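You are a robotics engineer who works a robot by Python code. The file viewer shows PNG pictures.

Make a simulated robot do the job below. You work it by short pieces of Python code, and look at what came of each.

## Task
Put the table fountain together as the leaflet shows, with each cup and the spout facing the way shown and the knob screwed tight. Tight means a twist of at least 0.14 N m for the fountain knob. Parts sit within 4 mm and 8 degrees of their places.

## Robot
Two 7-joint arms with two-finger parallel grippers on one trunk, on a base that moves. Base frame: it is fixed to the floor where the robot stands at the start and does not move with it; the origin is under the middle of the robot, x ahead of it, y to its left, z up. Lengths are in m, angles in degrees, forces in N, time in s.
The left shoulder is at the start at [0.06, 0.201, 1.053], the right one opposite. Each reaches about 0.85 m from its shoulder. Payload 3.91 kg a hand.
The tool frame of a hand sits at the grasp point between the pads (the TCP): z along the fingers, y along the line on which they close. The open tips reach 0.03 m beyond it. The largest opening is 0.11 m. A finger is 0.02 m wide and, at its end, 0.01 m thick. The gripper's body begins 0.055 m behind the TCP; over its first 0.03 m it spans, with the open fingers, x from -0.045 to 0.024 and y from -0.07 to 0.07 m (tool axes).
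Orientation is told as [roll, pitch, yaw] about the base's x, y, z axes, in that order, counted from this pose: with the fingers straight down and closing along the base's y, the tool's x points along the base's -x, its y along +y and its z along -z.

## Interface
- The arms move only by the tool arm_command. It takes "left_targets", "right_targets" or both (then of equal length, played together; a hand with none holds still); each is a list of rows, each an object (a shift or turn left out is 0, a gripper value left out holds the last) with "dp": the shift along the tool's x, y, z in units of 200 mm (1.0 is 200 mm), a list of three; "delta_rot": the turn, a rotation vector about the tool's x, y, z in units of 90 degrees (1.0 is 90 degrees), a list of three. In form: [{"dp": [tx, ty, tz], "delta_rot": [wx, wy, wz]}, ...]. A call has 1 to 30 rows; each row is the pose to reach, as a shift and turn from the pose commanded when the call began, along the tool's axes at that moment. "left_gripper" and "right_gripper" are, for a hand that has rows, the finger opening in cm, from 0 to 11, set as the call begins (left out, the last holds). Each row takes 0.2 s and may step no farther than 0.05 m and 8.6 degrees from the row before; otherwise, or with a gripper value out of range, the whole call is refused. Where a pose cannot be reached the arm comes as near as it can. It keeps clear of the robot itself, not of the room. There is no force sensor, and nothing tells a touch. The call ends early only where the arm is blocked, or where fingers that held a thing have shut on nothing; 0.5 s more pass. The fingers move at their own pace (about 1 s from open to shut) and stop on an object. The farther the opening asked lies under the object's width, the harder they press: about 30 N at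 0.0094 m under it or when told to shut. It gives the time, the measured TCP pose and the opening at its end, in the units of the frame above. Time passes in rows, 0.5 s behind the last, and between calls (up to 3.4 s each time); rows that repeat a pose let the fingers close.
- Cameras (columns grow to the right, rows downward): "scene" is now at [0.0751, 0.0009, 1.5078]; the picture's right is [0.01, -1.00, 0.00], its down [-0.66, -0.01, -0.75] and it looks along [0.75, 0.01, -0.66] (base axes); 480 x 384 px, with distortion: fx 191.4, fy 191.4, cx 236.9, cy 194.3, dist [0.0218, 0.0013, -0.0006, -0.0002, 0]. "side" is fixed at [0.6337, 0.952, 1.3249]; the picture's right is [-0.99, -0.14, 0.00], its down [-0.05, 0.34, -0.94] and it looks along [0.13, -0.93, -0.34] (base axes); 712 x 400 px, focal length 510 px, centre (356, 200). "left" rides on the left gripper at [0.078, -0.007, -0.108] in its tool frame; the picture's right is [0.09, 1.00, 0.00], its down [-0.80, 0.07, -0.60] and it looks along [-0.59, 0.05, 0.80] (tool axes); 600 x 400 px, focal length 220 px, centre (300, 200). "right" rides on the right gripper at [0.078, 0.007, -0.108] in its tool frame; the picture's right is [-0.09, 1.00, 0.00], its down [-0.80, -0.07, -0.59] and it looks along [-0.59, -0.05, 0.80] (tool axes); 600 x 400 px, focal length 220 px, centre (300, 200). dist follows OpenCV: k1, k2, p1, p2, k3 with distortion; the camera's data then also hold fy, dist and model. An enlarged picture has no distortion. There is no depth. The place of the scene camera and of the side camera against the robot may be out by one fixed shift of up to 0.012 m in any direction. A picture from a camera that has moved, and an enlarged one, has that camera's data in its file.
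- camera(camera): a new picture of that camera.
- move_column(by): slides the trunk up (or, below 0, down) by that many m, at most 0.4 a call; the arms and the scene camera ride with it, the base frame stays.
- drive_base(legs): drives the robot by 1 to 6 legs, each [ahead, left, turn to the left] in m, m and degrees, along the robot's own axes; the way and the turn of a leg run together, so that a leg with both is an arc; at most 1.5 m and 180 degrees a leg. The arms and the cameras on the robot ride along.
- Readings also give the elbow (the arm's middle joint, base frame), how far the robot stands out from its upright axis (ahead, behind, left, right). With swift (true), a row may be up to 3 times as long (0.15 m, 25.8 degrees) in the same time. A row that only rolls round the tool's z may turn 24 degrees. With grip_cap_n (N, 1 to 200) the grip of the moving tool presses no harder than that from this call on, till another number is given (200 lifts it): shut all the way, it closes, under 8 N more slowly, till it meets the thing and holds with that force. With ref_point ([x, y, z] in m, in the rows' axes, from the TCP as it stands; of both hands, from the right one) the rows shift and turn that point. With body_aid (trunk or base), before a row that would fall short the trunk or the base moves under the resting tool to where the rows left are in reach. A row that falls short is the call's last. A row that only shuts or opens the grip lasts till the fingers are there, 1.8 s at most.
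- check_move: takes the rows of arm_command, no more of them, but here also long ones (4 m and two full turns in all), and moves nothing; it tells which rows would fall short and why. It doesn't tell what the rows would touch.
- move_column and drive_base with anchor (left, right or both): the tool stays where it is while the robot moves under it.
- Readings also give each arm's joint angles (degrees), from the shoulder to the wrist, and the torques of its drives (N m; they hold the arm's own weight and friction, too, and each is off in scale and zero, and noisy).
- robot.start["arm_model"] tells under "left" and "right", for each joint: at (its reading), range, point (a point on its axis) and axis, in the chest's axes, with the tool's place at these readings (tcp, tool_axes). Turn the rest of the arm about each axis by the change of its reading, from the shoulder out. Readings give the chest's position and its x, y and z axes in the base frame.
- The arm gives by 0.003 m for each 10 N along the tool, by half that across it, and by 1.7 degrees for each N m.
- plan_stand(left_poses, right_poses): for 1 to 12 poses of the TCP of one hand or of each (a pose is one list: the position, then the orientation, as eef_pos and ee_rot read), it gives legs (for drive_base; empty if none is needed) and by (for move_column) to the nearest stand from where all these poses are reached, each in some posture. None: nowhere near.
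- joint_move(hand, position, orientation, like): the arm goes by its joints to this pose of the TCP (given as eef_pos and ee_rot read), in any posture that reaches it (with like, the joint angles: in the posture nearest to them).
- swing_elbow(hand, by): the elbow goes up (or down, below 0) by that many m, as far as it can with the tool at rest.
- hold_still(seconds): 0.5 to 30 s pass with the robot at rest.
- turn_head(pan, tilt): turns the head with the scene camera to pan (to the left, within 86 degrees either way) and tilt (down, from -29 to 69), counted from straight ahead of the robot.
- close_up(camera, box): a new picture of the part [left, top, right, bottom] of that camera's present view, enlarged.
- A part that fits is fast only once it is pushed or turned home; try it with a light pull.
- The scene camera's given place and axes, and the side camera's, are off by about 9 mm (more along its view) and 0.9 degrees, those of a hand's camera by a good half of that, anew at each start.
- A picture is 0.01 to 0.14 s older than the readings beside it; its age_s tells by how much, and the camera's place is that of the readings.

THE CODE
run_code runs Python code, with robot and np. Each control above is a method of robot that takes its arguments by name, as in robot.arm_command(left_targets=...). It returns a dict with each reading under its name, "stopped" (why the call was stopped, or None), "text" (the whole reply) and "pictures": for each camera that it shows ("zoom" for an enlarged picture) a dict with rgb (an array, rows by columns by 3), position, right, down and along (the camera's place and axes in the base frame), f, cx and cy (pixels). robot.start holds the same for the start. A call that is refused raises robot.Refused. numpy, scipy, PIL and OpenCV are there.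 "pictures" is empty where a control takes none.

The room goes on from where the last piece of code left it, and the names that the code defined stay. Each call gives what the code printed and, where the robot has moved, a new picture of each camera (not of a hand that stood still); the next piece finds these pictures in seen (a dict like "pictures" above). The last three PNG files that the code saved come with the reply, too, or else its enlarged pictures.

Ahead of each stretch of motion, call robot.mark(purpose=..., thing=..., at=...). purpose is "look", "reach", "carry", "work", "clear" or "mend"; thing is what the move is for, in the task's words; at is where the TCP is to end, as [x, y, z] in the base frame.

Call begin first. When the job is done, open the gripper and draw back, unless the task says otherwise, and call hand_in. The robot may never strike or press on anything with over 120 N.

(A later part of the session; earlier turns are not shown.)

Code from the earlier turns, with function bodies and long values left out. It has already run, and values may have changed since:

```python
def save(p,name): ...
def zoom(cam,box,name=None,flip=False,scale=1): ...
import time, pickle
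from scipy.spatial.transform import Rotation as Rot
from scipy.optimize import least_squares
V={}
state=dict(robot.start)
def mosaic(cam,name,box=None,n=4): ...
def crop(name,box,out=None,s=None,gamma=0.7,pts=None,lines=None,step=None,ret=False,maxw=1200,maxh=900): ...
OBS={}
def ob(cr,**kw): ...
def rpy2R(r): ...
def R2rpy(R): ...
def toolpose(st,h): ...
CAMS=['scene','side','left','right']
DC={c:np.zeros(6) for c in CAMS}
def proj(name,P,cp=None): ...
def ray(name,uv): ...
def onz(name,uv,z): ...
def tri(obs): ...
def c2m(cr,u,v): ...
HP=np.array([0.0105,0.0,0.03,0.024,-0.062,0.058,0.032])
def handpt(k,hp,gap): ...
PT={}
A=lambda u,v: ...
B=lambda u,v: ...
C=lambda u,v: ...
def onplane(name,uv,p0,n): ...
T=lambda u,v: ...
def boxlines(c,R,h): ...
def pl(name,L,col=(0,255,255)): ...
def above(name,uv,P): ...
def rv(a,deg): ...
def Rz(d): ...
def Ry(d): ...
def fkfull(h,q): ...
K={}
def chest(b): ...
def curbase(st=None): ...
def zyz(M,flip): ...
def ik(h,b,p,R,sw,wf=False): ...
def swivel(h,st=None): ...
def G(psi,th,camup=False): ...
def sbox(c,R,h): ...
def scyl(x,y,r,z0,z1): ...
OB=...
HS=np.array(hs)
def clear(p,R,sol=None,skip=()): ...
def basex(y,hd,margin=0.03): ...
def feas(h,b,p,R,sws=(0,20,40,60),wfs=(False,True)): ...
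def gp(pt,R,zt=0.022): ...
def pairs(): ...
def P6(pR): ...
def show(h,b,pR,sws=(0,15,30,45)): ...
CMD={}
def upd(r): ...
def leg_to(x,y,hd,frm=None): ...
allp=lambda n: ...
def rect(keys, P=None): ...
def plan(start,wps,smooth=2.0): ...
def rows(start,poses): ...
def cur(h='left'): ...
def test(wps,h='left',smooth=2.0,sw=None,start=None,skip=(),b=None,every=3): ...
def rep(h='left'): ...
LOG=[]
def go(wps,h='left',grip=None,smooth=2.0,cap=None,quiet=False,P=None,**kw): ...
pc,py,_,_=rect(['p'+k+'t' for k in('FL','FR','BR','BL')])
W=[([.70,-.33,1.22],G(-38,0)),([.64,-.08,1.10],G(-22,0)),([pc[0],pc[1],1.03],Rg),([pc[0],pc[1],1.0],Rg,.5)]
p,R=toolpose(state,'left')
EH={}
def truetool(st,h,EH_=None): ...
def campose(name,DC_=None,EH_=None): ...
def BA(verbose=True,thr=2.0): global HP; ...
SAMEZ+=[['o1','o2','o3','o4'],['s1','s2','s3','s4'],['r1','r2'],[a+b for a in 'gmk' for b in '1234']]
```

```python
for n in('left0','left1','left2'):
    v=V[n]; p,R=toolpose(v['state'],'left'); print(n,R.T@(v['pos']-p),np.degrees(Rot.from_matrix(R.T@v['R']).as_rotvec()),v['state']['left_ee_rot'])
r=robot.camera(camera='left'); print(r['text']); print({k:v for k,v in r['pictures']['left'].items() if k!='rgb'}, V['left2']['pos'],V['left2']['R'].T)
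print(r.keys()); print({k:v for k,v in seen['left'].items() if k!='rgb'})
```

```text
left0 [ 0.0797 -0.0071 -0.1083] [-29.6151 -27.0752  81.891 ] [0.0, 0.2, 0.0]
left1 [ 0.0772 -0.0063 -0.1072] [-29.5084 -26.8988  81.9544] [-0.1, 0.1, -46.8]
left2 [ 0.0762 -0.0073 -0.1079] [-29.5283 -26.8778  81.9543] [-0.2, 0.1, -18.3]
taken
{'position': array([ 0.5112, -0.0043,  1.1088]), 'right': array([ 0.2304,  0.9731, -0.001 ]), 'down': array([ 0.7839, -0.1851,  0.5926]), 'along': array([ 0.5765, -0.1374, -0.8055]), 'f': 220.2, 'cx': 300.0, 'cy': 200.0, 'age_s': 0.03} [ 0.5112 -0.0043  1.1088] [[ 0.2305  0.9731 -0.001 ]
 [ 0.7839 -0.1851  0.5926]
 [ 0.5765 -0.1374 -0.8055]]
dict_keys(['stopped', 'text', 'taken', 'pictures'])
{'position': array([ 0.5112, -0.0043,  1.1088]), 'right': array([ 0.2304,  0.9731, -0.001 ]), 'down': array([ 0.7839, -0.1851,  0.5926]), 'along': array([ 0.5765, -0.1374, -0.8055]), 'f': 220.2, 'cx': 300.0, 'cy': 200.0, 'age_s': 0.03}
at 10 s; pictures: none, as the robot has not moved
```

```python
def camRp(p):
    R=np.array([p['right'],p['down'],p['along']]).T; u,_,vt=np.linalg.svd(R); return np.array(p['position']),u@vt
def readpose(st,h): return np.array(st[h+'_eef_pos']),rpy2R(st[h+'_ee_rot'])
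MS={'left':{},'right':{}}
def addms(st,h):
    p,R=readpose(st,h); c,Rc=st[h+'_cam']; MS[h][st['clock']]=(R.T@(c-p),R.T@Rc)
for n in V:
    st=V[n]['state']; i=[0.0,6.5,10.2].index(st['clock']); v=V['left%d'%i]; st['left_cam']=(v['pos'],v['R']); addms(st,'left')
    if i==0: st['right_cam']=(V['right0']['pos'],V['right0']['R']); addms(st,'right')
def mount():
    global MT
    My=np.diag([1,-1,1.]); Mx=np.diag([-1,1,1.])
    Rm=Rot.from_matrix([x[1] for x in MS['left'].values()]+[My@x[1]@Mx for x in MS['right'].values()]).mean().as_matrix()
    MT={'left':(np.array([.078,-.007,-.108]),Rm),'right':(np.array([.078,.007,-.108]),My@Rm@Mx)}
def toolpose(st,h):
    c,Rc=st[h+'_cam']; R=Rc@MT[h][1].T; return c-R@MT[h][0],R
def upd(r,hands=('left',)):
    for k,v in r.items():
        if k not in('pictures',): state[k]=v
    for h in hands:
        state[h+'_cam']=camRp(robot.camera(camera=h)['pictures'][h]); addms(state,h)
    if r.get('stopped'): print('STOPPED:',r['stopped'])
    return r
upd({},('left','right')); mount(); print(MT['left'][1].T)
EH.clear(); BA()
for o in 'bfpc': print(o,rect([o+k+'t' for k in('FL','FR','BR','BL')]))
print('boss',rect(['o1','o2','o3','o4']),'table',PT['bFLb'],'riser',PT['r1'],PT['r2'])
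print(truetool(state,'left')[0],R2rpy(truetool(state,'left')[1]))
```

```text
[[ 0.0881  0.9961 -0.0015]
 [-0.8008  0.0699 -0.5948]
 [-0.5924  0.0536  0.8038]]
rms 0.49003503522857095
   scene0 pFRt [-2.8  0.7]
   side0 bBRt [-0.2 -2.1]
scene [-9.4  1.7  2. ] [-0.7  -0.28 -0.13]
side [0.4 6.6 0.7] [0.41 0.06 0.11]
left [ 2.3 -4.6  4.1] [ 0.33  0.09 -0.03]
right [ 0.2  2.  -5.6] [-0.22  0.2   0.36]
(0.0, 'left') [ 0.1 -0.4 -0.2] [-0.03 -0.05  0.04]
(0.0, 'right') [ 0.7  1.  -0.5] [-0.01  0.02  0.02]
(0.0, 'scene') [-0.2  0.1  0.2] [0.01 0.01 0.01]
(6.5, 'left') [-0.3 -0.3  0.3] [-0.05 -0.05 -0.03]
(6.5, 'scene') [ 0.2 -0.  -0.2] [ 0.   -0.   -0.01]
(10.2, 'left') [-0.6  0.   0.4] [ 0.01 -0.01  0.  ]
(10.2, 'scene') [-0.  0. -0.] [0.   0.01 0.02]
HP [ 0.0095  0.0009  0.0302  0.0238 -0.0642  0.0458  0.0252]
b (array([ 0.7268, -0.2628,  0.9718]), np.float64(-13.59), np.float64(0.2184), np.float64(0.1683))
f (array([ 0.7436, -0.2627,  0.9284]), np.float64(-13.57), np.float64(0.061), np.float64(0.0452))
p (array([ 0.5847, -0.0222,  0.9459]), np.float64(-18.18), np.float64(0.0514), np.float64(0.0351))
c (array([ 0.9822, -0.0302,  0.9158]), np.float64(7.35), np.float64(0.1533), np.float64(0.2027))
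boss (array([ 0.9983, -0.0442,  0.9339]), np.float64(7.64), np.float64(0.0366), np.float64(0.037)) table [ 0.6705 -0.137   0.9114] riser [ 0.863  -0.5304  0.9262] [ 1.0201 -0.5219  0.9262]
[ 0.5865 -0.0224  1.001 ] [ -0.141    0.1357 -18.3779]
at 10 s; pictures: none, as the robot has not moved
```

```python
TZ=0.9114; BY=-13.58
def sync(h='left'): CMD[h]=toolpose(state,h)
def grip(cm,h='left',cap=None,n=1,quiet=False): return go(None,h,grip=cm,cap=cap,P=[cur(h)]*n,quiet=quiet)
def mark(purpose,thing,at): robot.mark(purpose=purpose,thing=thing,at=[float(x) for x in at])
sync()
Rg=G(-18.2,0); pg=np.array([0.5850,-0.0222,0.957])
mark('reach','pump',pg)
ok=go([(pg,Rg,.5)],smooth=1) and grip(0)
if ok and 0.045<state['left_finger_gap']<0.053:
    GP=toolpose(state,'left')
    Rf=G(BY,0); pf=np.array([0.7439,-0.2627,0.964])
    mark('carry','pump',pf)
    go([(pg+[0,0,.07],Rg,.7),([.66,-.13,1.06],G(-16,0)),(pf+[0,0,.085],Rf),(pf+[0,0,.018],Rf,.5)])
    mosaic('left','left3',[150,50,450,250]); crop('left3',[200,100,1000,750],'a.png',s=1.4,gamma=0.55,pts=allp('left3'))
```

```text
left t 11.1 pos [ 0.5864 -0.022   0.9566] err mm [ 1.4  0.2 -0.4] deg [ 0.08 -0.28 -0.18] gap 0.0718 sw 74 
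   q [-0.9, -64.1, -55.7, 126.2, -63.9, 84.9, -13.4] tau [3.42, 8.66, 4.24, -3.35, -0.03, 0.05, 0.05]
left t 12.6 pos [ 0.5835 -0.0216  0.9569] err mm [-1.5  0.6 -0.1] deg [ 0.05 -0.16 -0.13] gap 0.0517 sw 75 
   q [-1.2, -64.7, -55.6, 126.3, -64.3, 85.5, -13.2] tau [3.43, 8.78, 4.19, -3.46, 0.05, 0.08, 0.01]
left t 16.3 pos [ 0.7448 -0.2631  0.9807] err mm [ 0.9 -0.4 -1.3] deg [0.26 0.01 0.04] gap 0.0517 sw 22 
   q [-17.4, -5.0, -50.8, 119.0, -25.6, 55.4, 12.8] tau [-1.69, -1.29, 1.56, -5.52, -0.09, 0.16, 0.05]
a.png left3 origin 200 100 scale 1.4
at 16 s; pictures: scene, left, side, a.png
```

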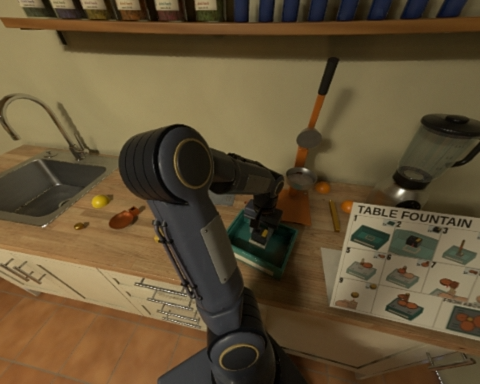

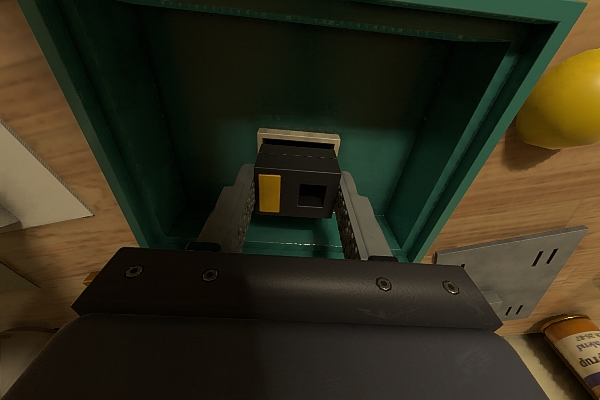

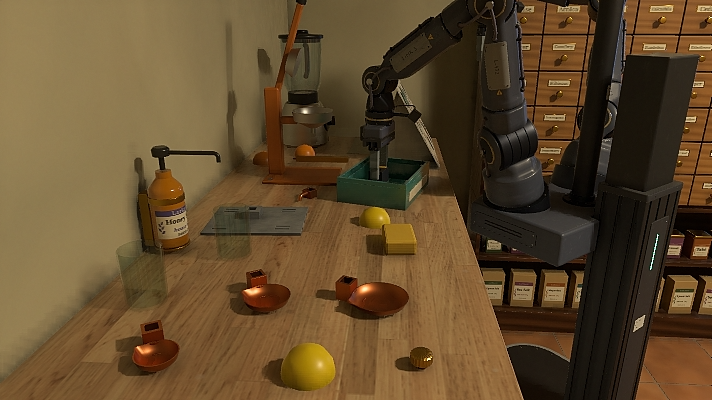

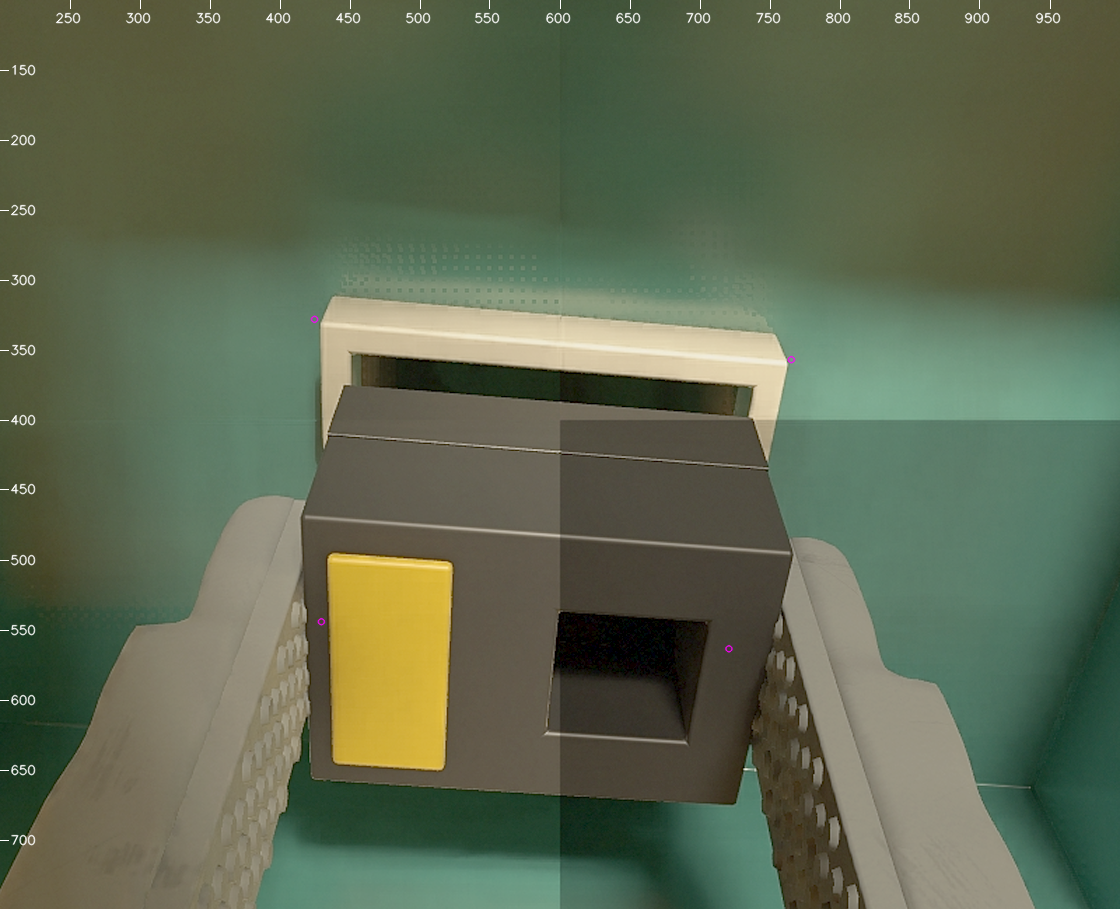

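```python
for r,c in LOG:
    p,R=readpose(r,'left'); print(r['clock'],((p-c[0])*1000).round(1),np.degrees(Rot.from_matrix(R@c[1].T).as_rotvec()).round(2),r['chest position'])
ob('a.png',fFRt=(321,322),fFLt=(788,365),qFRb=(344,386),qFLb=(752,418),qFRt=(302,516),qFLt=(792,553),qBLt=(736,805),qBRt=(311,779),iFR=(350,352),iFL=(755,385),h1=(558,610),h2=(711,621),h3=(690,743),h4=(545,733))
mosaic('left','left3w',[0,0,600,300]); mosaic('scene','scene3',[220,190,300,254],6); mosaic('side','side3',[330,130,440,195],6)
crop('left3w',[1600,0,2400,1200],'a.png',s=0.8,gamma=0.55,pts=allp('left3w'))
crop('scene3',[140,190,340,370],'b.png',s=4.5,gamma=0.5,pts=allp('scene3'))
p,R=cur()
crop('side3',[190,60,400,310],'c.png',s=3.6,gamma=0.45,pts=[proj('side3',p+R@handpt(k,HP,.0517)) for k in('tpp','tpm','tmp','tmm','s1','s2','s3','s4')])
```

```text
10.2 [0.1 1.1 0.7] [-0.16  0.16 -0.12] [0.2546, -0.3494, 1.0534]
11.1 [-0.3 -0.2  0.9] [ 0.1  -0.35 -0.1 ] [0.2546, -0.3494, 1.0534]
12.6 [-0.3 -0.8  2.3] [ 0.1  -0.35 -0.1 ] [0.2546, -0.3494, 1.0537]
16.3 [-0.  -0.7  1.1] [ 0.49 -0.12  0.08] [0.2548, -0.3499, 1.0535]
a.png left3w origin 1600 0 scale 0.8
b.png scene3 origin 140 190 scale 4.5
c.png side3 origin 190 60 scale 3.6
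at 16 s; pictures: a.png, b.png, c.png
```

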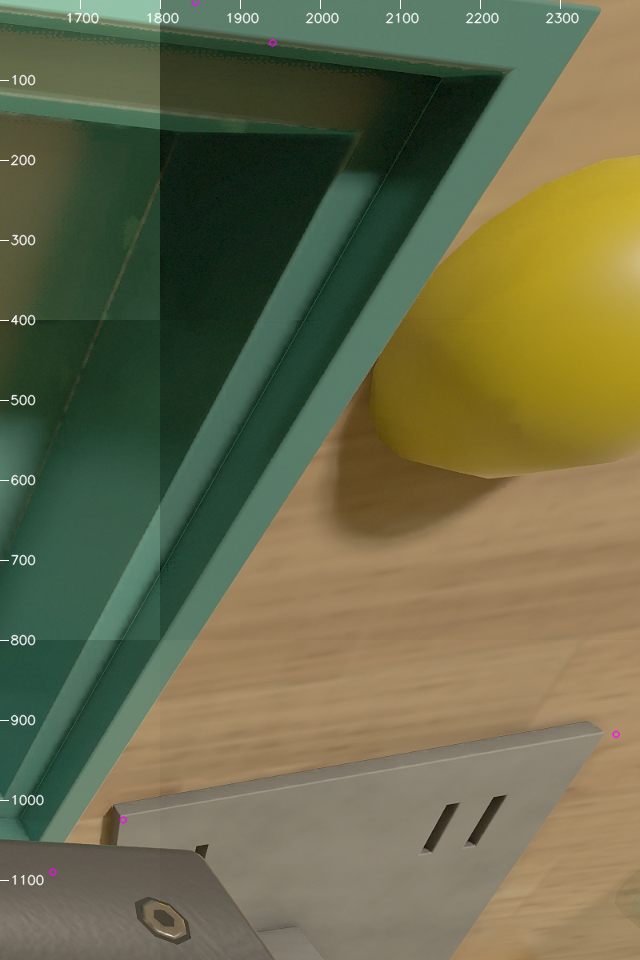

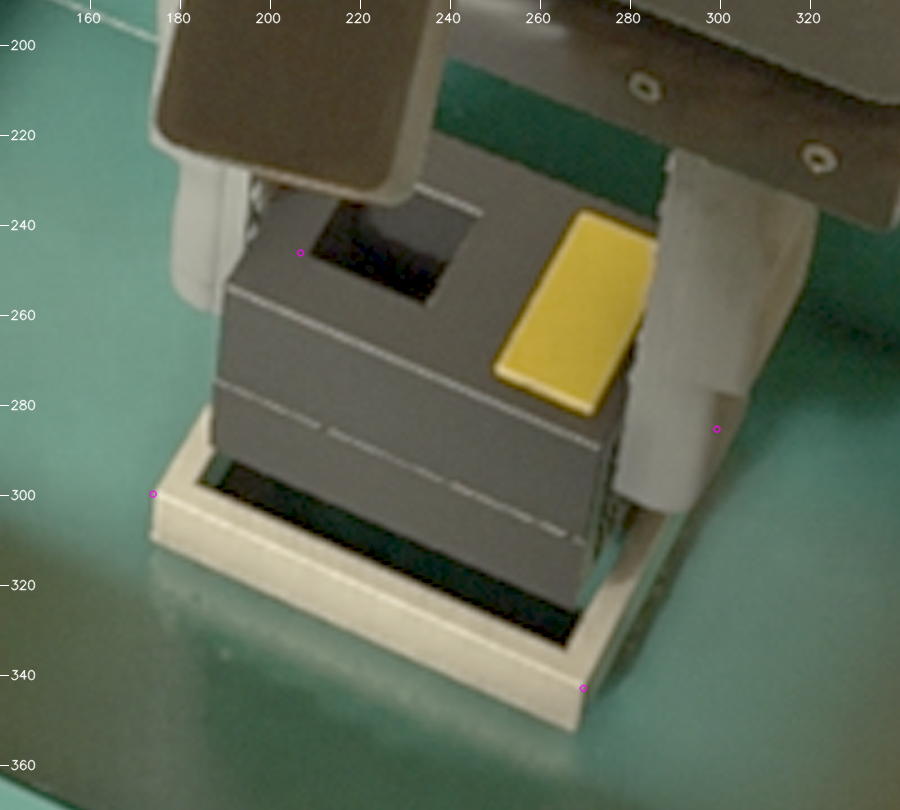

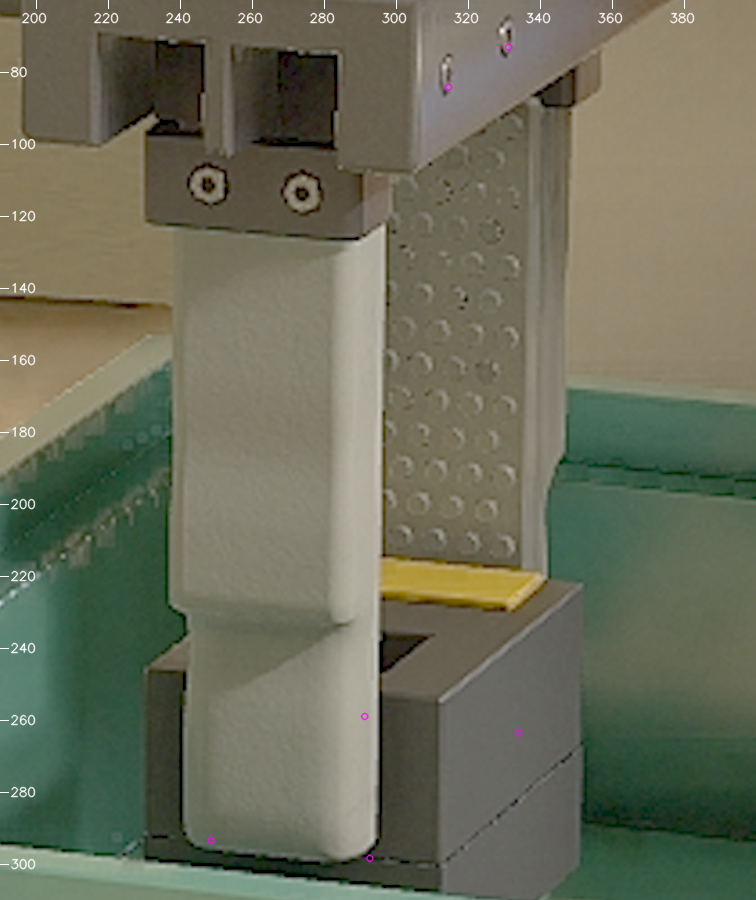

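```python
ob('a.png',bFLt=(602,6),cFLt=(603,731),cFRt=(120,816))
ob('b.png',fFLt=(154,496),fFRt=(584,689),iFL=(196,484),iFR=(567,651),qFLt=(227,286),qFRt=(600,447),qFLb=(210,441),qFRb=(574,612),h2=(310,256),h1=(426,305),L_s2=(645,88),L_s1=(819,158))
ob('c.png',qBLt=(146,672),qFLt=(440,701),qFRt=(583,584),L_s4=(446,74),L_s3=(506,35))
def toolpose(st,h):
    c,Rc=st[h+'_cam']; R=Rc@MT[h][1].T; p2,R2=readpose(st,h)
    return 0.4*(c-R@MT[h][0])+0.6*p2,R
def campose(name,DC_=None,EH_=None):
    v=V[name]; c=v['cam']; d=(DC_ or DC)[c]; p,R=v['pos'],v['R']
    if c in('left','right'):
        tp,tR=truetool(v['state'],c,EH_); p,R=tp+tR@MT[c][0],tR@MT[c][1]
    elif c=='scene':
        e=(EH if EH_ is None else EH_).get((v['state']['clock'],c))
        if e is not None: p,R=p+e[:3],Rot.from_rotvec(e[3:]).as_matrix()@R
    return p+R@d[:3],R@Rot.from_rotvec(d[3:]).as_matrix()
SAMEZ[4]+=['iFL','iFR']
t=time.time(); BA(); print(time.time()-t)
for o in 'bfq': print(o,rect([o+k+'t' for k in('FL','FR','BR','BL')]))
fc=rect(['f'+k+'t' for k in('FL','FR','BR','BL')])[0]
for k in ['iFL','iFR','qFLb','qFRb','qFLt','qFRt','qBLt']: print(k,(Rz(-BY)@(PT[k]-fc)*1000).round(1))
```

```text
rms 0.467215756777308
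   scene0 pFRt [-2.8  0.7]
   side0 bBRt [-0.3 -2.3]
scene [-9.5  1.6  1.6] [-0.69 -0.25 -0.12]
side [-1.   6.5 -1.3] [0.39 0.11 0.1 ]
left [ 2.3 -4.6  3.8] [ 0.25  0.08 -0.02]
right [ 0.3  2.2 -5.9] [-0.16  0.17  0.4 ]
(0.0, 'left') [-0.6 -0.1 -0. ] [-0.04  0.03  0.03]
(0.0, 'right') [ 0.6  0.5 -0.3] [-0.02 -0.03  0.03]
(0.0, 'scene') [-0.2  0.3  0.2] [0.   0.02 0.01]
(6.5, 'left') [ 0.  -0.1 -0.1] [-0.1  -0.04 -0.04]
(6.5, 'scene') [ 0.2 -0.1 -0.2] [ 0.01  0.   -0.02]
(10.2, 'left') [ 0.2 -0.3  0.1] [ 0.03 -0.01 -0.01]
(10.2, 'scene') [ 0.1  0.  -0.1] [-0.01  0.01  0.02]
(16.3, 'left') [-0.2 -0.2  0.4] [ 0.08  0.09 -0.02]
(16.3, 'scene') [-0.  -0.1  0.2] [ 0.   -0.01 -0.  ]
HP [ 0.0096  0.0009  0.0299  0.0237 -0.0643  0.046   0.0252]
3.114227294921875
b (array([ 0.727 , -0.263 ,  0.9717]), np.float64(-13.61), np.float64(0.2185), np.float64(0.1685))
f (array([ 0.744 , -0.2629,  0.9282]), np.float64(-13.73), np.float64(0.061), np.float64(0.0449))
Traceback (most recent call last):
  File "code31", line 18, in <module>
    for o in 'bfq': print(o,rect([o+k+'t' for k in('FL','FR','BR','BL')]))
                            ~~~~^^^^^^^^^^^^^^^^^^^^^^^^^^^^^^^^^^^^^^^^^
  File "code23", line 9, in rect
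    Q=np.array([PT[k] for k in keys]) if P is None else np.array(P)
                ~~^^^
KeyError: 'qBRt'
at 16 s; pictures: none, as the robot has not moved
```

```python
fc=rect(['f'+k+'t' for k in('FL','FR','BR','BL')])[0]
for k in ['fFLt','fFRt','iFL','iFR','qFLb','qFRb','qFLt','qFRt','qBLt','h1','h2']: print(k,(Rz(-BY)@(PT[k]-fc)*1000).round(1))
print(truetool(state,'left')[0]-cur()[0])
```

```text
fFLt [-22.3  30.7  -0.1]
fFRt [-22.7 -30.3   0. ]
iFL [-19.   26.8   0. ]
iFR [-18.9 -26.6   0. ]
qFLb [-19.3  24.8  11.7]
qFRb [-17.5 -26.4   7.7]
qFLt [-17.2  25.3  42.2]
qFRt [-17.4 -26.1  42.5]
qBLt [18.2 25.5 42.1]
h1 [-9.7  1.1 44.8]
h2 [-7.8 18.2 41.8]
[ 0.0002 -0.0007  0.0005]
at 16 s; pictures: none, as the robot has not moved
```

```python
def jac(st,h='left'):
    P,Ax,t,R=fkfull(h,st[h+'_joint angles']); cR=np.array(st['chest axes']).T
    return np.array([np.concatenate([cR@np.cross(Ax[i],t-P[i]),cR@Ax[i]]) for i in range(7)])
def force(ref,st=None,h='left'):
    st=st or state; d=np.array(st[h+'_joint torques'])-np.array(ref[h+'_joint torques']); Jm=jac(st,h)
    w=1/np.array([.4,.4,.3,.3,.1,.1,.05]); A_=np.vstack([Jm*w[:,None],np.hstack([np.zeros((3,3)),np.eye(3)/0.2])])
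    return np.linalg.lstsq(A_,np.concatenate([d*w,np.zeros(3)]),rcond=None)[0].round(2)
ref=dict(state); p,R=cur(); p1=p+Rz(BY)@[-.00045,.00035,0]
mark('carry','pump',p1-[0,0,.0178])
go([(p1-[0,0,.004],R,.12),(p1-[0,0,.0205],R,.1)],smooth=1); print(force(ref))
mosaic('scene','scene4',[220,190,300,254],6); mosaic('side','side4',[330,130,440,195],6); mosaic('left','left4',[150,50,450,250])
crop('left4',[200,100,1000,750],'a.png',s=1.2,gamma=0.55,pts=[proj('left4',PT[k]) for k in('fFLt','fFRt')])
crop('scene4',[140,190,340,370],'b.png',s=4,gamma=0.5,pts=[proj('scene4',PT[k]) for k in('fFLt','fFRt')])
crop('side4',[190,100,400,350],'c.png',s=3.4,gamma=0.45,pts=[proj('side4',PT[k]+p1-p-[0,0,.0178]) for k in('qFLt','qFRt','qBLt')])
```

```text
left t 17.8 pos [ 0.7434 -0.2625  0.9655] err mm [-0.1 -0.2  4. ] deg [ 0.09 -0.27  0.18] gap 0.0517 sw 18 
   q [-16.2, -1.9, -52.9, 120.5, -23.1, 50.3, 9.8] tau [-0.63, -0.69, 0.47, -3.49, -0.26, -0.23, 0.1]
[  1.38   0.88 -11.4   -0.11  -0.14   0.04]
a.png left4 origin 200 100 scale 1.2
b.png scene4 origin 140 190 scale 4
c.png side4 origin 190 100 scale 3.4
at 18 s; pictures: scene, left, side, a.png, b.png, c.png
```

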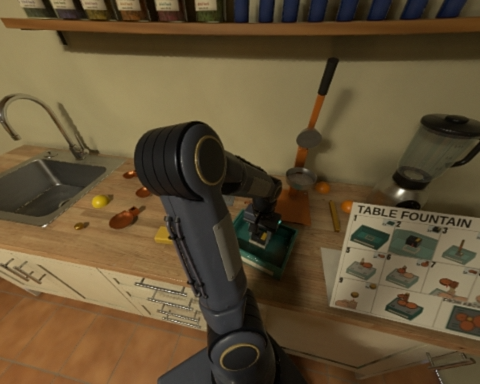

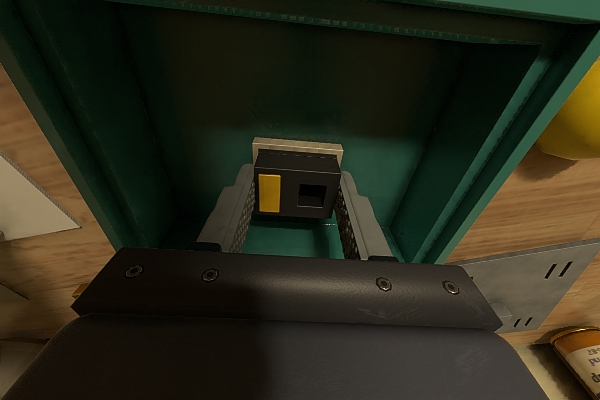

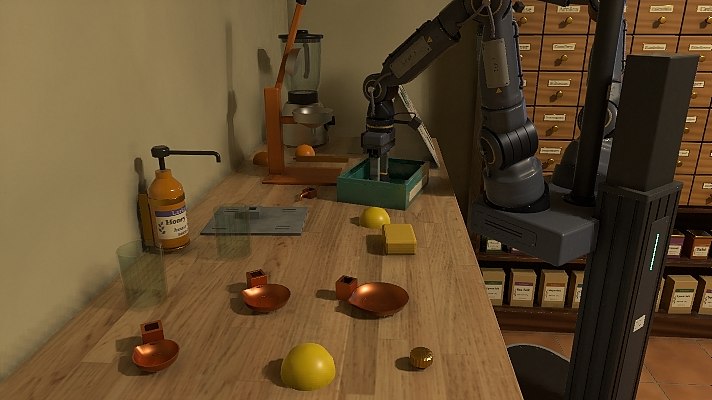

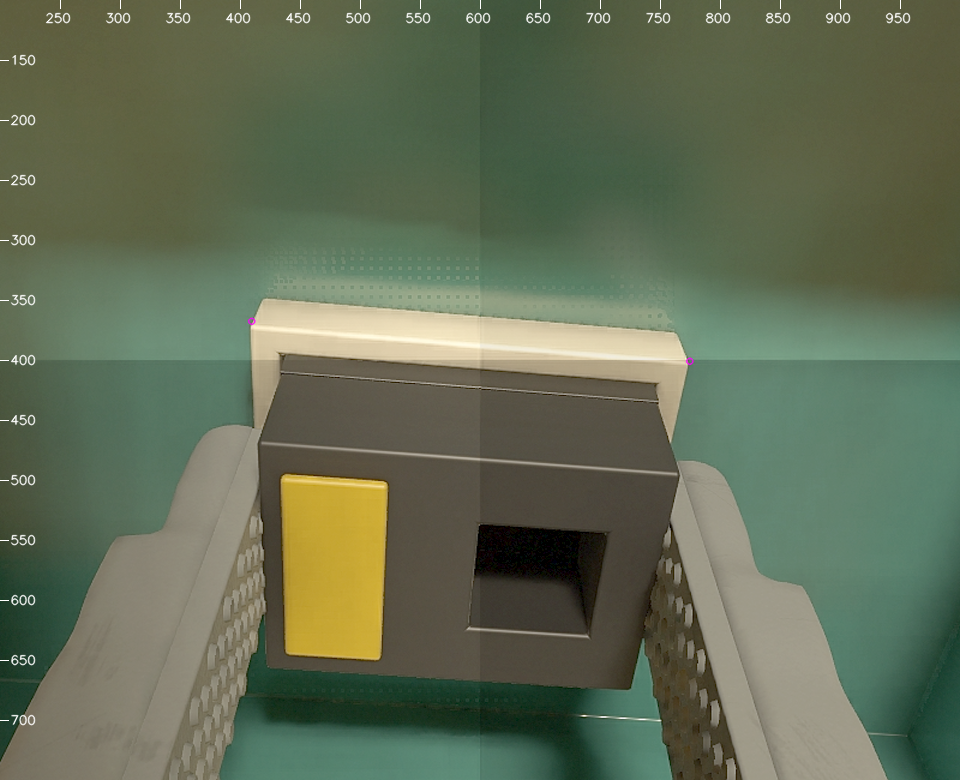

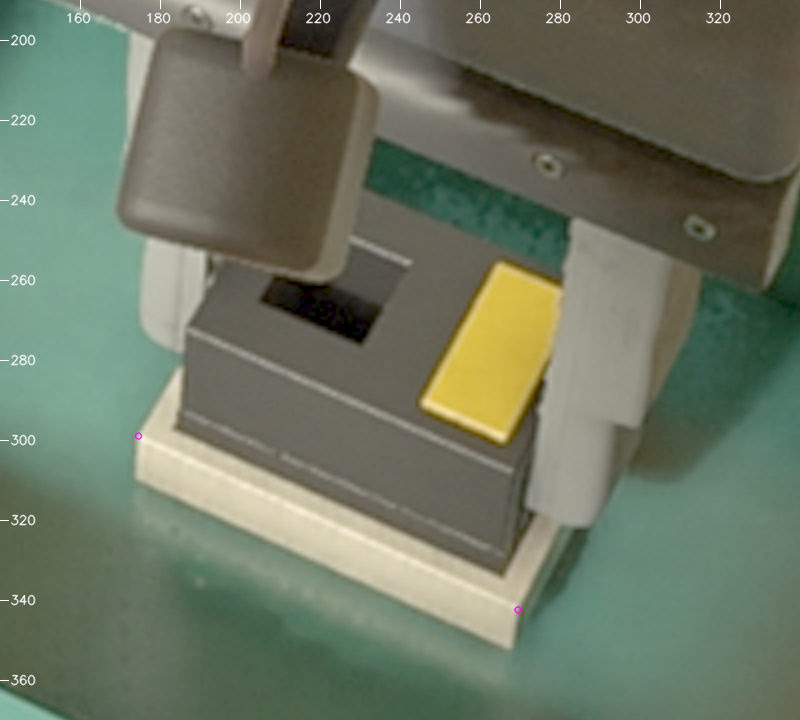

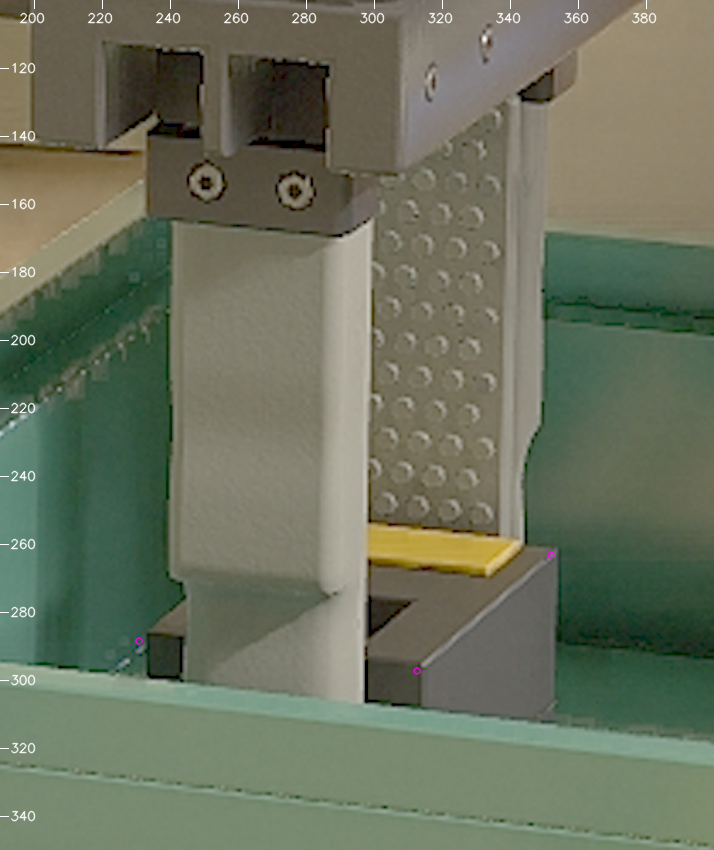

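```python
def simulate(q,P,h='left',b=None,w=None,bias=0,q0=None):
    cp,cR=chest(b or curbase()); q=np.array(q,float); w=np.ones(7) if w is None else w; out=[]
    for p,R in P:
        pt=cR.T@(p-cp); Rt=cR.T@R
        for it,g in enumerate([1/3,1/2,1,1]):
            Pj,Ax,t,Rc=fkfull(h,q); Jm=np.hstack([np.cross(Ax,t-Pj),Ax]).T
            e=np.concatenate([pt-t,Rot.from_matrix(Rt@Rc.T).as_rotvec()])*g
            Jw=Jm*w; dq=w*(Jw.T@np.linalg.solve(Jw@Jw.T+1e-6*np.eye(6),e))
            if bias and it<2:
                d=np.radians(q0-q)*bias; dq+=d-np.linalg.pinv(Jm)@Jm@d
            q+=np.degrees(dq)
        Pj=fkfull(h,q)[0]@cR.T+cp; rg=K[h]['rng']
        out.append((q.copy(),Pj[1],Pj[3],Pj[5],np.minimum(q-rg[:,0],rg[:,1]-q).min()))
    return out
s1=V['left1']['state']
print(simulate(s1['left_joint angles'],plan(readpose(s1,'left'),W))[-1][0].round(0),LOG[0][0]['left_joint angles'])
W2=[(pg+[0,0,.07],Rg,.7),([.66,-.13,1.06],G(-16,0)),(pf+[0,0,.085],Rf),(pf+[0,0,.018],Rf,.5)]
print(simulate(LOG[2][0]['left_joint angles'],plan((pg,Rg),W2))[-1][0].round(0),LOG[3][0]['left_joint angles'])
print('riser',PT['r1'],PT['r2'])
ax=PT['r2']-PT['r1']; ax[2]=0; ax/=np.linalg.norm(ax); ry=np.degrees(np.arctan2(ax[1],ax[0]))
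rb=PT['r1']-ax*0.0015+Rz(ry)@[0,-.0077,0]; rb[2]=TZ+.0077
rg=rb+ax*0.113; rg[2]=TZ+0.0325; Rr=G(ry,0); print(rg,ry)
p,R=cur()
W3=[(p+[0,0,.075],R,.8),([.85,-.48,1.06],G(0,0)),(rg+[-.03,0,.09],Rr),(rg+[0,0,.045],Rr,.5)]
for sw in(-15,0,15,30,45):
    P=plan(cur(),W3); print(sw,min(clear(p,R,ik('left',curbase(),p,R,sw),('basin',)) for p,R in P),clear(rg,Rr,ik('left',curbase(),rg,Rr,sw)))
o=simulate(state['left_joint angles'],P); print(o[-1][0].round(0),min(clear(*pr,s,('basin',)) for pr,s in zip(P,o)))
```

```text
[  1. -62. -49. 123. -58.  90. -15.] [0.5, -62.0, -48.5, 121.9, -57.9, 91.0, -14.9]
[-19.  -5. -53. 119. -25.  55.  12.] [-17.4, -5.0, -50.8, 119.0, -25.6, 55.4, 12.8]
riser [ 0.8632 -0.531   0.9258] [ 1.0205 -0.5225  0.9257]
[ 0.975  -0.5327  0.9439] 3.0803192076726567
-15 (np.float64(0.008139676564153361), 'leaflet') (np.float64(0.00047840913625878806), 'leaflet')
0 (np.float64(0.008139676564153361), 'leaflet') (np.float64(0.021180814312924845), 'leaflet')
15 (np.float64(0.008139676564153361), 'leaflet') (np.float64(0.04077218442739258), 'leaflet')
30 (np.float64(0.008139676564153361), 'leaflet') (np.float64(0.04031967235498077), 'strainer')
45 (np.float64(0.008139676564153361), 'leaflet') (np.float64(0.03022311567974985), 'strainer')
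[  3.  56. -35.  37.  10.  84.  27.] (np.float64(0.008139676564153361), 'leaflet')
at 18 s; pictures: none, as the robot has not moved
```

```python
HELD=np.zeros((0,4))
def clear(p,R,sol=None,skip=(),gap=0.04,fskip=('table','basin')):
    P=HS[:,:3]@R.T+p; r=HS[:,3]
    if sol is not None:
        _,S,E,W,_=sol; t=np.linspace(0,1,12)[:,None]
        P=np.vstack([P,S+(E-S)*t,E+(W-E)*t]); r=np.concatenate([r,[.055]+[.045]*10+[.058]*2+[.045]*10+[.052]])
    F=np.vstack([[[0,s*(gap/2+.007),z,.012] for s in(-1,1) for z in(.02,0,-.02,-.045)],HELD]); Q=F[:,:3]@R.T+p
    return min([(round(float((f(P)-r).min()),3),n) for n,f in OB.items() if n not in skip]+[(round(float((f(Q)-F[:,3]).min()),3),'F:'+n) for n,f in OB.items() if n not in skip and n not in fskip])
def solsw(s,h='left'):
    _,S,E,W,_=s; n=(W-S)/np.linalg.norm(W-S); up=np.array([0,0,1.])-n*n[2]; up/=np.linalg.norm(up); out=np.cross(up,n)*(1 if h=='left' else -1); return np.degrees(np.arctan2((E-S)@out,(E-S)@up))
def test(wps,h='left',start=None,q=None,b=None,smooth=2.0,every=3,**kw):
    P=plan(start or cur(h),wps,smooth); o=simulate(state[h+'_joint angles'] if q is None else q,P,h,b); c=[clear(*pr,s,**kw) for pr,s in zip(P,o)]
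    if every:
        for i in list(range(0,len(P)-1,every))+[len(P)-1]: print(' ',i,P[i][0].round(3),o[i][0].round(0),'sw',round(solsw(o[i],h)),c[i])
    i=min(range(len(c)),key=lambda i:c[i]); print(len(P),'rows; worst',c[i],i,'joint margin',round(min(s[4] for s in o)),'end',o[-1][0].round(0),'sw',round(solsw(o[-1],h)))
    return dict(start=P[-1],q=o[-1][0])
p,R=cur()
W3=[(p+[0,0,.085],R,.8),([.85,-.45,1.13],G(-5,0)),(rg+[-.01,0,.13],Rr),(rg+[0,0,.0],Rr,.6)]
RX=np.array([0.746,-0.2535]); Ri=G(BY-90,90); pi_=np.array([*RX,0.931+0.113])-Ri[:,2]*0.0248
W4=[(rg+[0,0,.1],Rr,.8),([.90,-.49,1.17],G(-10,0)),([.80,-.33,1.19],G(-50,35)),(pi_+[0,0,.10],Ri),(pi_+[0,0,.0],Ri,.5)]
for sw in(18,35,45,55):
    q=ik('left',curbase(),p,R,sw)[0]; s=ik('left',curbase(),p,R,sw); print('sw',sw,q.round(0),'dz',round(s[2][2]-state['left_elbow'][2],3))
    HELD=np.zeros((0,4)); e=test(W3,q=q,every=0,gap=.065)
    HELD=np.array([[x,0,.025,.011] for x in np.linspace(-.05,.11,9)]); test(W4,**e,every=0,gap=.016)
HELD=np.zeros((0,4))
```

```text
sw 18 [-42.  -1. -79. 121. -22.  49.   9.] dz -0.003
18 rows; worst (-0.011, 'leaflet') 17 joint margin 21 end [  0.  61. -47.  41.  22.  79.  22.] sw -22
28 rows; worst (-0.051, 'table') 25 joint margin -15 end [-63. -99. -54.  99. -25.  90. -63.] sw 126
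sw 35 [-56. -15. -84. 121. -40.  57.  26.] dz -0.038
18 rows; worst (-0.019, 'leaflet') 17 joint margin 20 end [ -1.  62. -53.  41.  27.  80.  21.] sw -27
28 rows; worst (-0.063, 'table') 24 joint margin -19 end [ -66. -103.  -49.   99.  -29.   93.  -58.] sw 133
sw 45 [-60. -23. -82. 121. -48.  63.  33.] dz -0.068
18 rows; worst (0.001, 'F:orange') 17 joint margin -26 end [-148.  -62. -127.   41.  -65.   90.   50.] sw 66
28 rows; worst (-0.073, 'table') 24 joint margin -26 end [ -70. -106.  -43.   99.  -33.   96.  -54.] sw 140
sw 55 [-63. -32. -79. 121. -55.  71.  39.] dz -0.103
18 rows; worst (0.001, 'F:orange') 17 joint margin -26 end [-148.  -63. -125.   41.  -66.   91.   50.] sw 68
28 rows; worst (-0.076, 'table') 23 joint margin -25 end [ -71. -108.  -41.   99.  -35.   97.  -52.] sw 143
at 18 s; pictures: none, as the robot has not moved
```

```python
def fkw(q,h='left',b=None):
    cp,cR=chest(b or curbase()); Pj,Ax,t,R=fkfull(h,q); Pj=Pj@cR.T+cp; rg_=K[h]['rng']
    return cp+cR@t,cR@R,(np.array(q),Pj[1],Pj[3],Pj[5],np.minimum(q-rg_[:,0],rg_[:,1]-q).min())
def branch(q,pos=True):
    q=np.array(q,float)
    if (q[1]>0)!=pos: q[:3]=[(q[0]+360)%360-180,-q[1],(q[2]+360)%360-180]
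    return q
def jtest(q0,p,R,sw,pos=True,h='left',b=None,every=0,**kw):
    q1=branch(ik(h,b or curbase(),np.array(p),R,sw)[0],pos); q0=np.array(q0); o=[fkw(q0+(q1-q0)*t,h,b) for t in np.linspace(0,1,21)]; c=[clear(*x,**kw) for x in o]
    if every:
        for i in range(0,21,every): print('  ',i,o[i][0].round(3),o[i][1][:,2].round(2),c[i])
    i=min(range(21),key=lambda i:c[i]); print('J',q0.round(0),'->',q1.round(0),'worst',c[i],i,'margin',round(o[-1][2][4]))
    return dict(start=(np.array(p),R),q=q1)
p,R=cur()
for z0,z1 in[(.12,.14),(.16,.16),(.18,.18)]:
    HELD=np.zeros((0,4))
    e=test([(p+[0,0,.06],R,.8),(p+[0.02,-.07,z0],R)],every=0,gap=.065)
    e=jtest(e['q'],rg+[-.01,0,z1],Rr,28,gap=.065)
    e=test([(rg,Rr,.6)],**e,every=0,gap=.036)
HELD=np.array([[x,0,.025,.011] for x in np.linspace(-.05,.11,9)])
e=test([(rg+[-.01,0,.12],Rr,.8),(rg+[-.04,0,.21],Rr)],**e,every=0,gap=.016)
for sw in(30,45,60):
    e2=jtest(e['q'],pi_+[0,0,.08],Ri,sw,gap=.016,every=4 if sw==45 else 0)
    test([(pi_,Ri,.5)],**e2,every=0,gap=.016)
HELD=np.zeros((0,4))
```

```text
6 rows; worst (0.049, 'basin') 0 joint margin 32 end [-24.  -4. -40. 103. -22.  75.  22.] sw 27
J [-24.  -4. -40. 103. -22.  75.  22.] -> [ 12.  52.   8.  23. -26. 101.  37.] worst (0.023, 'F:strainer') 6 margin 14
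7 rows; worst (0.012, 'F:orange') 5 joint margin 16 end [ 18.  55.   8.  41. -26.  80.  40.] sw 26
7 rows; worst (0.048, 'basin') 0 joint margin 32 end [-24.  -5. -37.  98. -23.  83.  23.] sw 30
J [-24.  -5. -37.  98. -23.  83.  23.] -> [ 11.  55.   7.  15. -27. 106.  35.] worst (0.052, 'cone') 20 margin 9
8 rows; worst (0.012, 'F:orange') 6 joint margin 11 end [ 18.  55.   7.  41. -26.  80.  40.] sw 26
7 rows; worst (0.049, 'basin') 0 joint margin 28 end [-25.  -6. -36.  95. -23.  87.  23.] sw 31
Traceback (most recent call last):
  File "code36", line 19, in <module>
    e=jtest(e['q'],rg+[-.01,0,z1],Rr,28,gap=.065)
  File "code36", line 10, in jtest
    q1=branch(ik(h,b or curbase(),np.array(p),R,sw)[0],pos); q0=np.array(q0); o=[fkw(q0+(q1-q0)*t,h,b) for t in np.linspace(0,1,21)]; c=[clear(*x,**kw) for x in o]
              ~~~~~~~~~~~~~~~~~~~~~~~~~~~~~~~~~~~~~^^^
TypeError: 'NoneType' object is not subscriptable
at 18 s; pictures: none, as the robot has not moved
```

```python
def score(wps,start,q,b=None,endsw=None,cmax=0.035,**kw):
    P=plan(start,wps); o=simulate(q,P,'left',b); c=min(clear(*pr,s,**kw)[0] for pr,s in zip(P,o))
    m=min(s[4] for s in o); jl=np.abs(np.diff([q]+[s[0] for s in o],axis=0))
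    sc=min(c,cmax)*1000+min(m,20)*1.0-0.5*len(P)-0.01*jl.sum()-max(0,jl.max()-20)*.3
    if endsw: sw=solsw(o[-1]); sc-=0.5*max(0,endsw[0]-sw,sw-endsw[1])
    return sc
def search(mk,x0,sig,n=250,seed=0,**kw):
    rs=np.random.RandomState(seed); x=np.array(x0,float); best=score(mk(x),**kw)
    for i in range(n):
        y=x+np.array(sig)*rs.randn(len(x))*(1-0.8*i/n)*(rs.rand(len(x))<0.6); s=score(mk(y),**kw)
        if s>best: x,best=y,s
    print('best',round(best,1),x.round(3)); return mk(x)
p,R=cur(); t=time.time()
mk=lambda x:[(p+[0,0,.06],R,.8),(x[0:3],G(x[6],x[8])),(x[3:6],G(x[7],x[9])),(rg+[0,0,.04],Rr,.7)]
W3=search(mk,[.78,-.38,1.07,.88,-.51,1.06,-10,0,0,0],[.02]*6+[8,8,5,5],start=cur(),q=state['left_joint angles'],endsw=(15,40),gap=.065)
e=test(W3,gap=.065); print(time.time()-t)
```

```text
best 8.5 [ 0.76  -0.421  1.117  0.889 -0.524  1.069 16.787  6.6   10.693 -1.1  ]
  0 [ 0.744 -0.262  0.971] [-16.  -2. -53. 120. -23.  52.  10.] sw 19 (0.05, 'basin')
  3 [ 0.749 -0.318  1.055] [-21.  -8. -37. 112. -29.  68.  37.] sw 30 (0.089, 'leaflet')
  6 [ 0.777 -0.431  1.108] [-25.   7. -29.  95. -25.  74.  64.] sw 21 (0.013, 'leaflet')
  9 [ 0.877 -0.512  1.071] [ -8.  33. -26.  64.  -6.  80.  42.] sw 6 (0.033, 'leaflet')
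  12 [ 0.952 -0.53   1.007] [  3.  49. -23.  45.  -1.  82.  33.] sw 2 (0.032, 'strainer')
  14 [ 0.975 -0.533  0.984] [  7.  55. -23.  37.  -1.  83.  31.] sw 1 (0.007, 'F:orange')
15 rows; worst (0.007, 'F:orange') 14 joint margin 32 end [  7.  55. -23.  37.  -1.  83.  31.] sw 1
8.938220500946045
at 18 s; pictures: none, as the robot has not moved
```

```python
p,R=cur()
for d0,d1 in[([0.0,-.10,.12],[-.02,0,.10]),([0.01,-.10,.14],[-.03,0,.12]),([0.0,-.08,.15],[-.03,0,.12]),([0,0,.15],[-.04,0,.15])]:
    HELD=np.zeros((0,4))
    e=test([(p+[0,0,.06],R,.8),(p+d0,R)],every=0,gap=.065)
    e=jtest(e['q'],rg+d1,Rr,30,gap=.065)
    e=test([(rg+[0,0,.04],Rr),(rg,Rr,.6)],**e,every=0,gap=.034); print()
HELD=np.array([[x,0,.025,.011] for x in np.linspace(-.05,.11,9)])
e=test([(rg+[0,0,.05],Rr,.8),(rg+[-.02,0,.13],Rr),(rg+[-.08,0,.22],Rr)],**e,every=0,gap=.016)
for sw in(30,45,60):
    e2=jtest(e['q'],pi_+[0,0,.08],Ri,sw,gap=.016,every=4 if sw==45 else 0)
    test([(pi_,Ri,.5)],**e2,every=0,gap=.016)
HELD=np.zeros((0,4))
```

```text
7 rows; worst (0.043, 'leaflet') 6 joint margin 32 end [-26.  -3. -36. 105. -22.  75.  29.] sw 27
J [-26.  -3. -36. 105. -22.  75.  29.] -> [ 15.  49.  11.  38. -28.  91.  41.] worst (0.02, 'leaflet') 3 margin 24
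5 rows; worst (0.013, 'F:orange') 2 joint margin 25 end [ 19.  56.  11.  41. -29.  80.  41.] sw 29

7 rows; worst (0.043, 'leaflet') 6 joint margin 32 end [-26.  -2. -36. 101. -22.  78.  27.] sw 27
J [-26.  -2. -36. 101. -22.  78.  27.] -> [ 14.  46.  11.  39. -28.  93.  42.] worst (0.028, 'leaflet') 3 margin 22
6 rows; worst (0.013, 'F:orange') 3 joint margin 23 end [ 19.  56.  10.  41. -29.  80.  41.] sw 28

7 rows; worst (0.048, 'basin') 0 joint margin 32 end [-25.  -7. -34. 102. -24.  81.  28.] sw 32
J [-25.  -7. -34. 102. -24.  81.  28.] -> [ 14.  46.  11.  39. -28.  93.  42.] worst (0.029, 'F:strainer') 13 margin 22
6 rows; worst (0.013, 'F:orange') 3 joint margin 23 end [ 19.  56.  10.  41. -29.  80.  41.] sw 28

6 rows; worst (0.049, 'basin') 0 joint margin 31 end [-20. -16. -36. 104. -29.  84.  19.] sw 40
J [-20. -16. -36. 104. -29.  84.  19.] -> [ 12.  45.  10.  37. -27.  96.  42.] worst (0.029, 'F:strainer') 16 margin 19
6 rows; worst (0.013, 'F:orange') 4 joint margin 20 end [ 19.  55.  10.  41. -28.  80.  41.] sw 28

8 rows; worst (0.02, 'F:orange') 0 joint margin 11 end [  7.  39.  11.  36. -28. 104.  45.] sw 32
J [  7.  39.  11.  36. -28. 104.  45.] -> [ 125.   25.   63.   97.   43.  104. -126.] worst (-0.063, 'cone') 6 margin 4
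6 rows; worst (0.026, 'table') 5 joint margin 5 end [ 118.   36.   57.   99.   34.   96. -131.] sw 36
   0 [ 0.895 -0.533  1.164] [-0.  0. -1.] (0.044, 'F:lstrut')
   4 [ 0.897 -0.453  1.08 ] [-0.35 -0.16 -0.92] (-0.036, 'cone')
   8 [ 0.871 -0.379  1.045] [-0.55 -0.42 -0.73] (-0.039, 'strainer')
   12 [ 0.834 -0.316  1.05 ] [-0.56 -0.68 -0.47] (0.008, 'strainer')
   16 [ 0.794 -0.266  1.081] [-0.44 -0.87 -0.22] (0.056, 'basin')
   20 [ 0.752 -0.229  1.124] [-0.23 -0.97 -0.  ] (0.062, 'basin')
J [  7.  39.  11.  36. -28. 104.  45.] -> [ 132.   35.   79.   97.   35.   97. -116.] worst (-0.08, 'cone') 6 margin -3
6 rows; worst (0.026, 'table') 5 joint margin -2 end [ 125.   45.   70.   99.   27.   91. -123.] sw 48
J [  7.  39.  11.  36. -28. 104.  45.] -> [ 133.   46.   91.   97.   27.   91. -106.] worst (-0.084, 'cone') 6 margin -4
6 rows; worst (0.026, 'table') 5 joint margin -4 end [ 128.   54.   81.   99.   19.   87. -113.] sw 61
at 18 s; pictures: none, as the robot has not moved
```

```python
J=pairs(); J['riserI']=[(f'{k}',)+(gp([*RX,1.06],G(BY+k,90),0.025),)*2 for k in(0,-90)]
J['small']+=[(f'90,{th}',gp([.9796,.419,.935],G(33.4,th)),gp([*RX,1.06],G(BY,th))) for th in(20,35)]
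J['knob']+=[(f'{k},{th}',gp([.6263,.4112,.922],G(k,th)),gp([*RX,1.10],G(-45,th))) for k in(0,60) for th in(0,)]
for hd in(-45,-60,-75):
  for y in(-.2,-.1,-.05,0,.05,.1,.15):
    b=(basex(y,hd,0),y,hd,1.053); line=f'{hd:4d} {b[0]:.3f} {y:5.2f} '
    for n in('riserI','cover','big','mid','small','spout','knob'):
        sc=max((min(feas('left',b,*a,sws=(0,30,60),wfs=(False,))[0],feas('left',b,*c,sws=(0,30,60),wfs=(False,))[0]),nm) for nm,a,c in J[n])
        line+=f'{n}:'+(f'{sc[0]:.1f}({sc[1]}) ' if sc[0]>-1 else ' -- ')
    print(line)
```

```text
-45 0.242 -0.20 riserI:2.5(-90) cover:1.6(40) big:1.9(0) mid:2.5(0,0) small:1.0(90,35) spout:3.0(-180,20) knob:1.9(60,0) 
 -45 0.236 -0.10 riserI:2.6(-90) cover:1.6(40) big:1.7(0) mid:3.1(0,20) small:2.2(90,35) spout:3.1(-180,20) knob:2.3(60,0) 
 -45 0.233 -0.05 riserI:2.6(-90) cover:1.3(40) big:1.3(0) mid:3.6(0,20) small:2.2(90,35) spout:3.1(-180,20) knob:2.1(60,0) 
 -45 0.230  0.00 riserI:2.6(-90) cover:0.8(40) big:1.1(-90) mid:3.9(0,20) small:2.2(90,35) spout:2.9(-180,20) knob:1.9(60,0) 
 -45 0.227  0.05 riserI:2.6(-90) cover:0.1(40) big:1.1(-90) mid:3.9(0,20) small:2.2(90,35) spout:2.2(-180,20) knob:1.5(60,0) 
 -45 0.224  0.10 riserI:2.6(-90) cover: -- big:1.1(-90) mid:3.5(0,20) small:2.4(0,45) spout:1.1(-180,20) knob:1.0(60) 
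 -45 0.221  0.15 riserI:2.6(-90) cover: -- big:1.1(-90) mid:2.8(0,20) small:3.0(0,35) spout: -- knob: -- 
 -60 0.260 -0.20 riserI:2.2(-90) cover:1.6(40) big:1.9(0) mid:1.8(0,0) small:0.2(90,35) spout:2.9(-180,20) knob:1.5(60,0) 
 -60 0.254 -0.10 riserI:2.4(-90) cover:1.6(40) big:1.9(0) mid:2.2(0,0) small:1.9(90,35) spout:3.2(-180,20) knob:2.4(60,0) 
 -60 0.251 -0.05 riserI:2.4(-90) cover:1.6(40) big:1.7(0) mid:2.6(0,0) small:2.0(90,35) spout:3.3(-180,20) knob:2.3(60,0) 
 -60 0.248  0.00 riserI:2.5(-90) cover:1.4(40) big:1.3(0) mid:3.0(0,0) small:2.1(90,35) spout:3.3(-180,20) knob:2.2(60,0) 
 -60 0.246  0.05 riserI:2.6(-90) cover:0.9(40) big:1.1(-90) mid:2.8(0,0) small:2.2(90,35) spout:3.3(-180,20) knob:2.0(60,0) 
 -60 0.243  0.10 riserI:2.4(-90) cover:0.3(40) big:1.1(-90) mid:3.7(0,20) small:2.2(90,35) spout:3.1(-180,20) knob:1.7(60) 
 -60 0.240  0.15 riserI:2.4(-90) cover: -- big:1.1(-90) mid:3.6(0,20) small:2.6(0,20) spout:2.3(-180,20) knob:1.3(60) 
 -75 0.293 -0.20 riserI:1.7(-90) cover:1.6(40) big:1.9(0) mid:1.6(0,0) small: -- spout:2.5(-180,0) knob:1.0(60,0) 
 -75 0.287 -0.10 riserI:1.9(-90) cover:1.6(40) big:1.9(0) mid:1.9(0,0) small:1.2(90,35) spout:2.7(-180,0) knob:2.0(60,0) 
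 -75 0.284 -0.05 riserI:1.9(-90) cover:1.6(40) big:1.9(0) mid:2.1(0,0) small:1.6(90,20) spout:2.9(-180,20) knob:2.1(60) 
 -75 0.281  0.00 riserI:1.9(-90) cover:1.6(40) big:1.8(0) mid:2.4(0,20) small:1.9(90,35) spout:3.2(-180,20) knob:2.4(60,0) 
 -75 0.278  0.05 riserI:2.1(-90) cover:1.5(40) big:1.4(0) mid:2.7(0,20) small:2.1(90,35) spout:3.5(-180,20) knob:2.3(60,0) 
 -75 0.275  0.10 riserI:2.1(-90) cover:1.1(40) big:1.1(-90) mid:3.0(0,20) small:2.2(90,35) spout:3.4(-180,20) knob:2.2(60) 
 -75 0.272  0.15 riserI:1.8(-90) cover:0.5(40) big:1.1(-90) mid:3.2(0,20) small:2.2(90,35) spout:3.3(-180,20) knob:1.9(60)
at 18 s; pictures: none, as the robot has not moved
```

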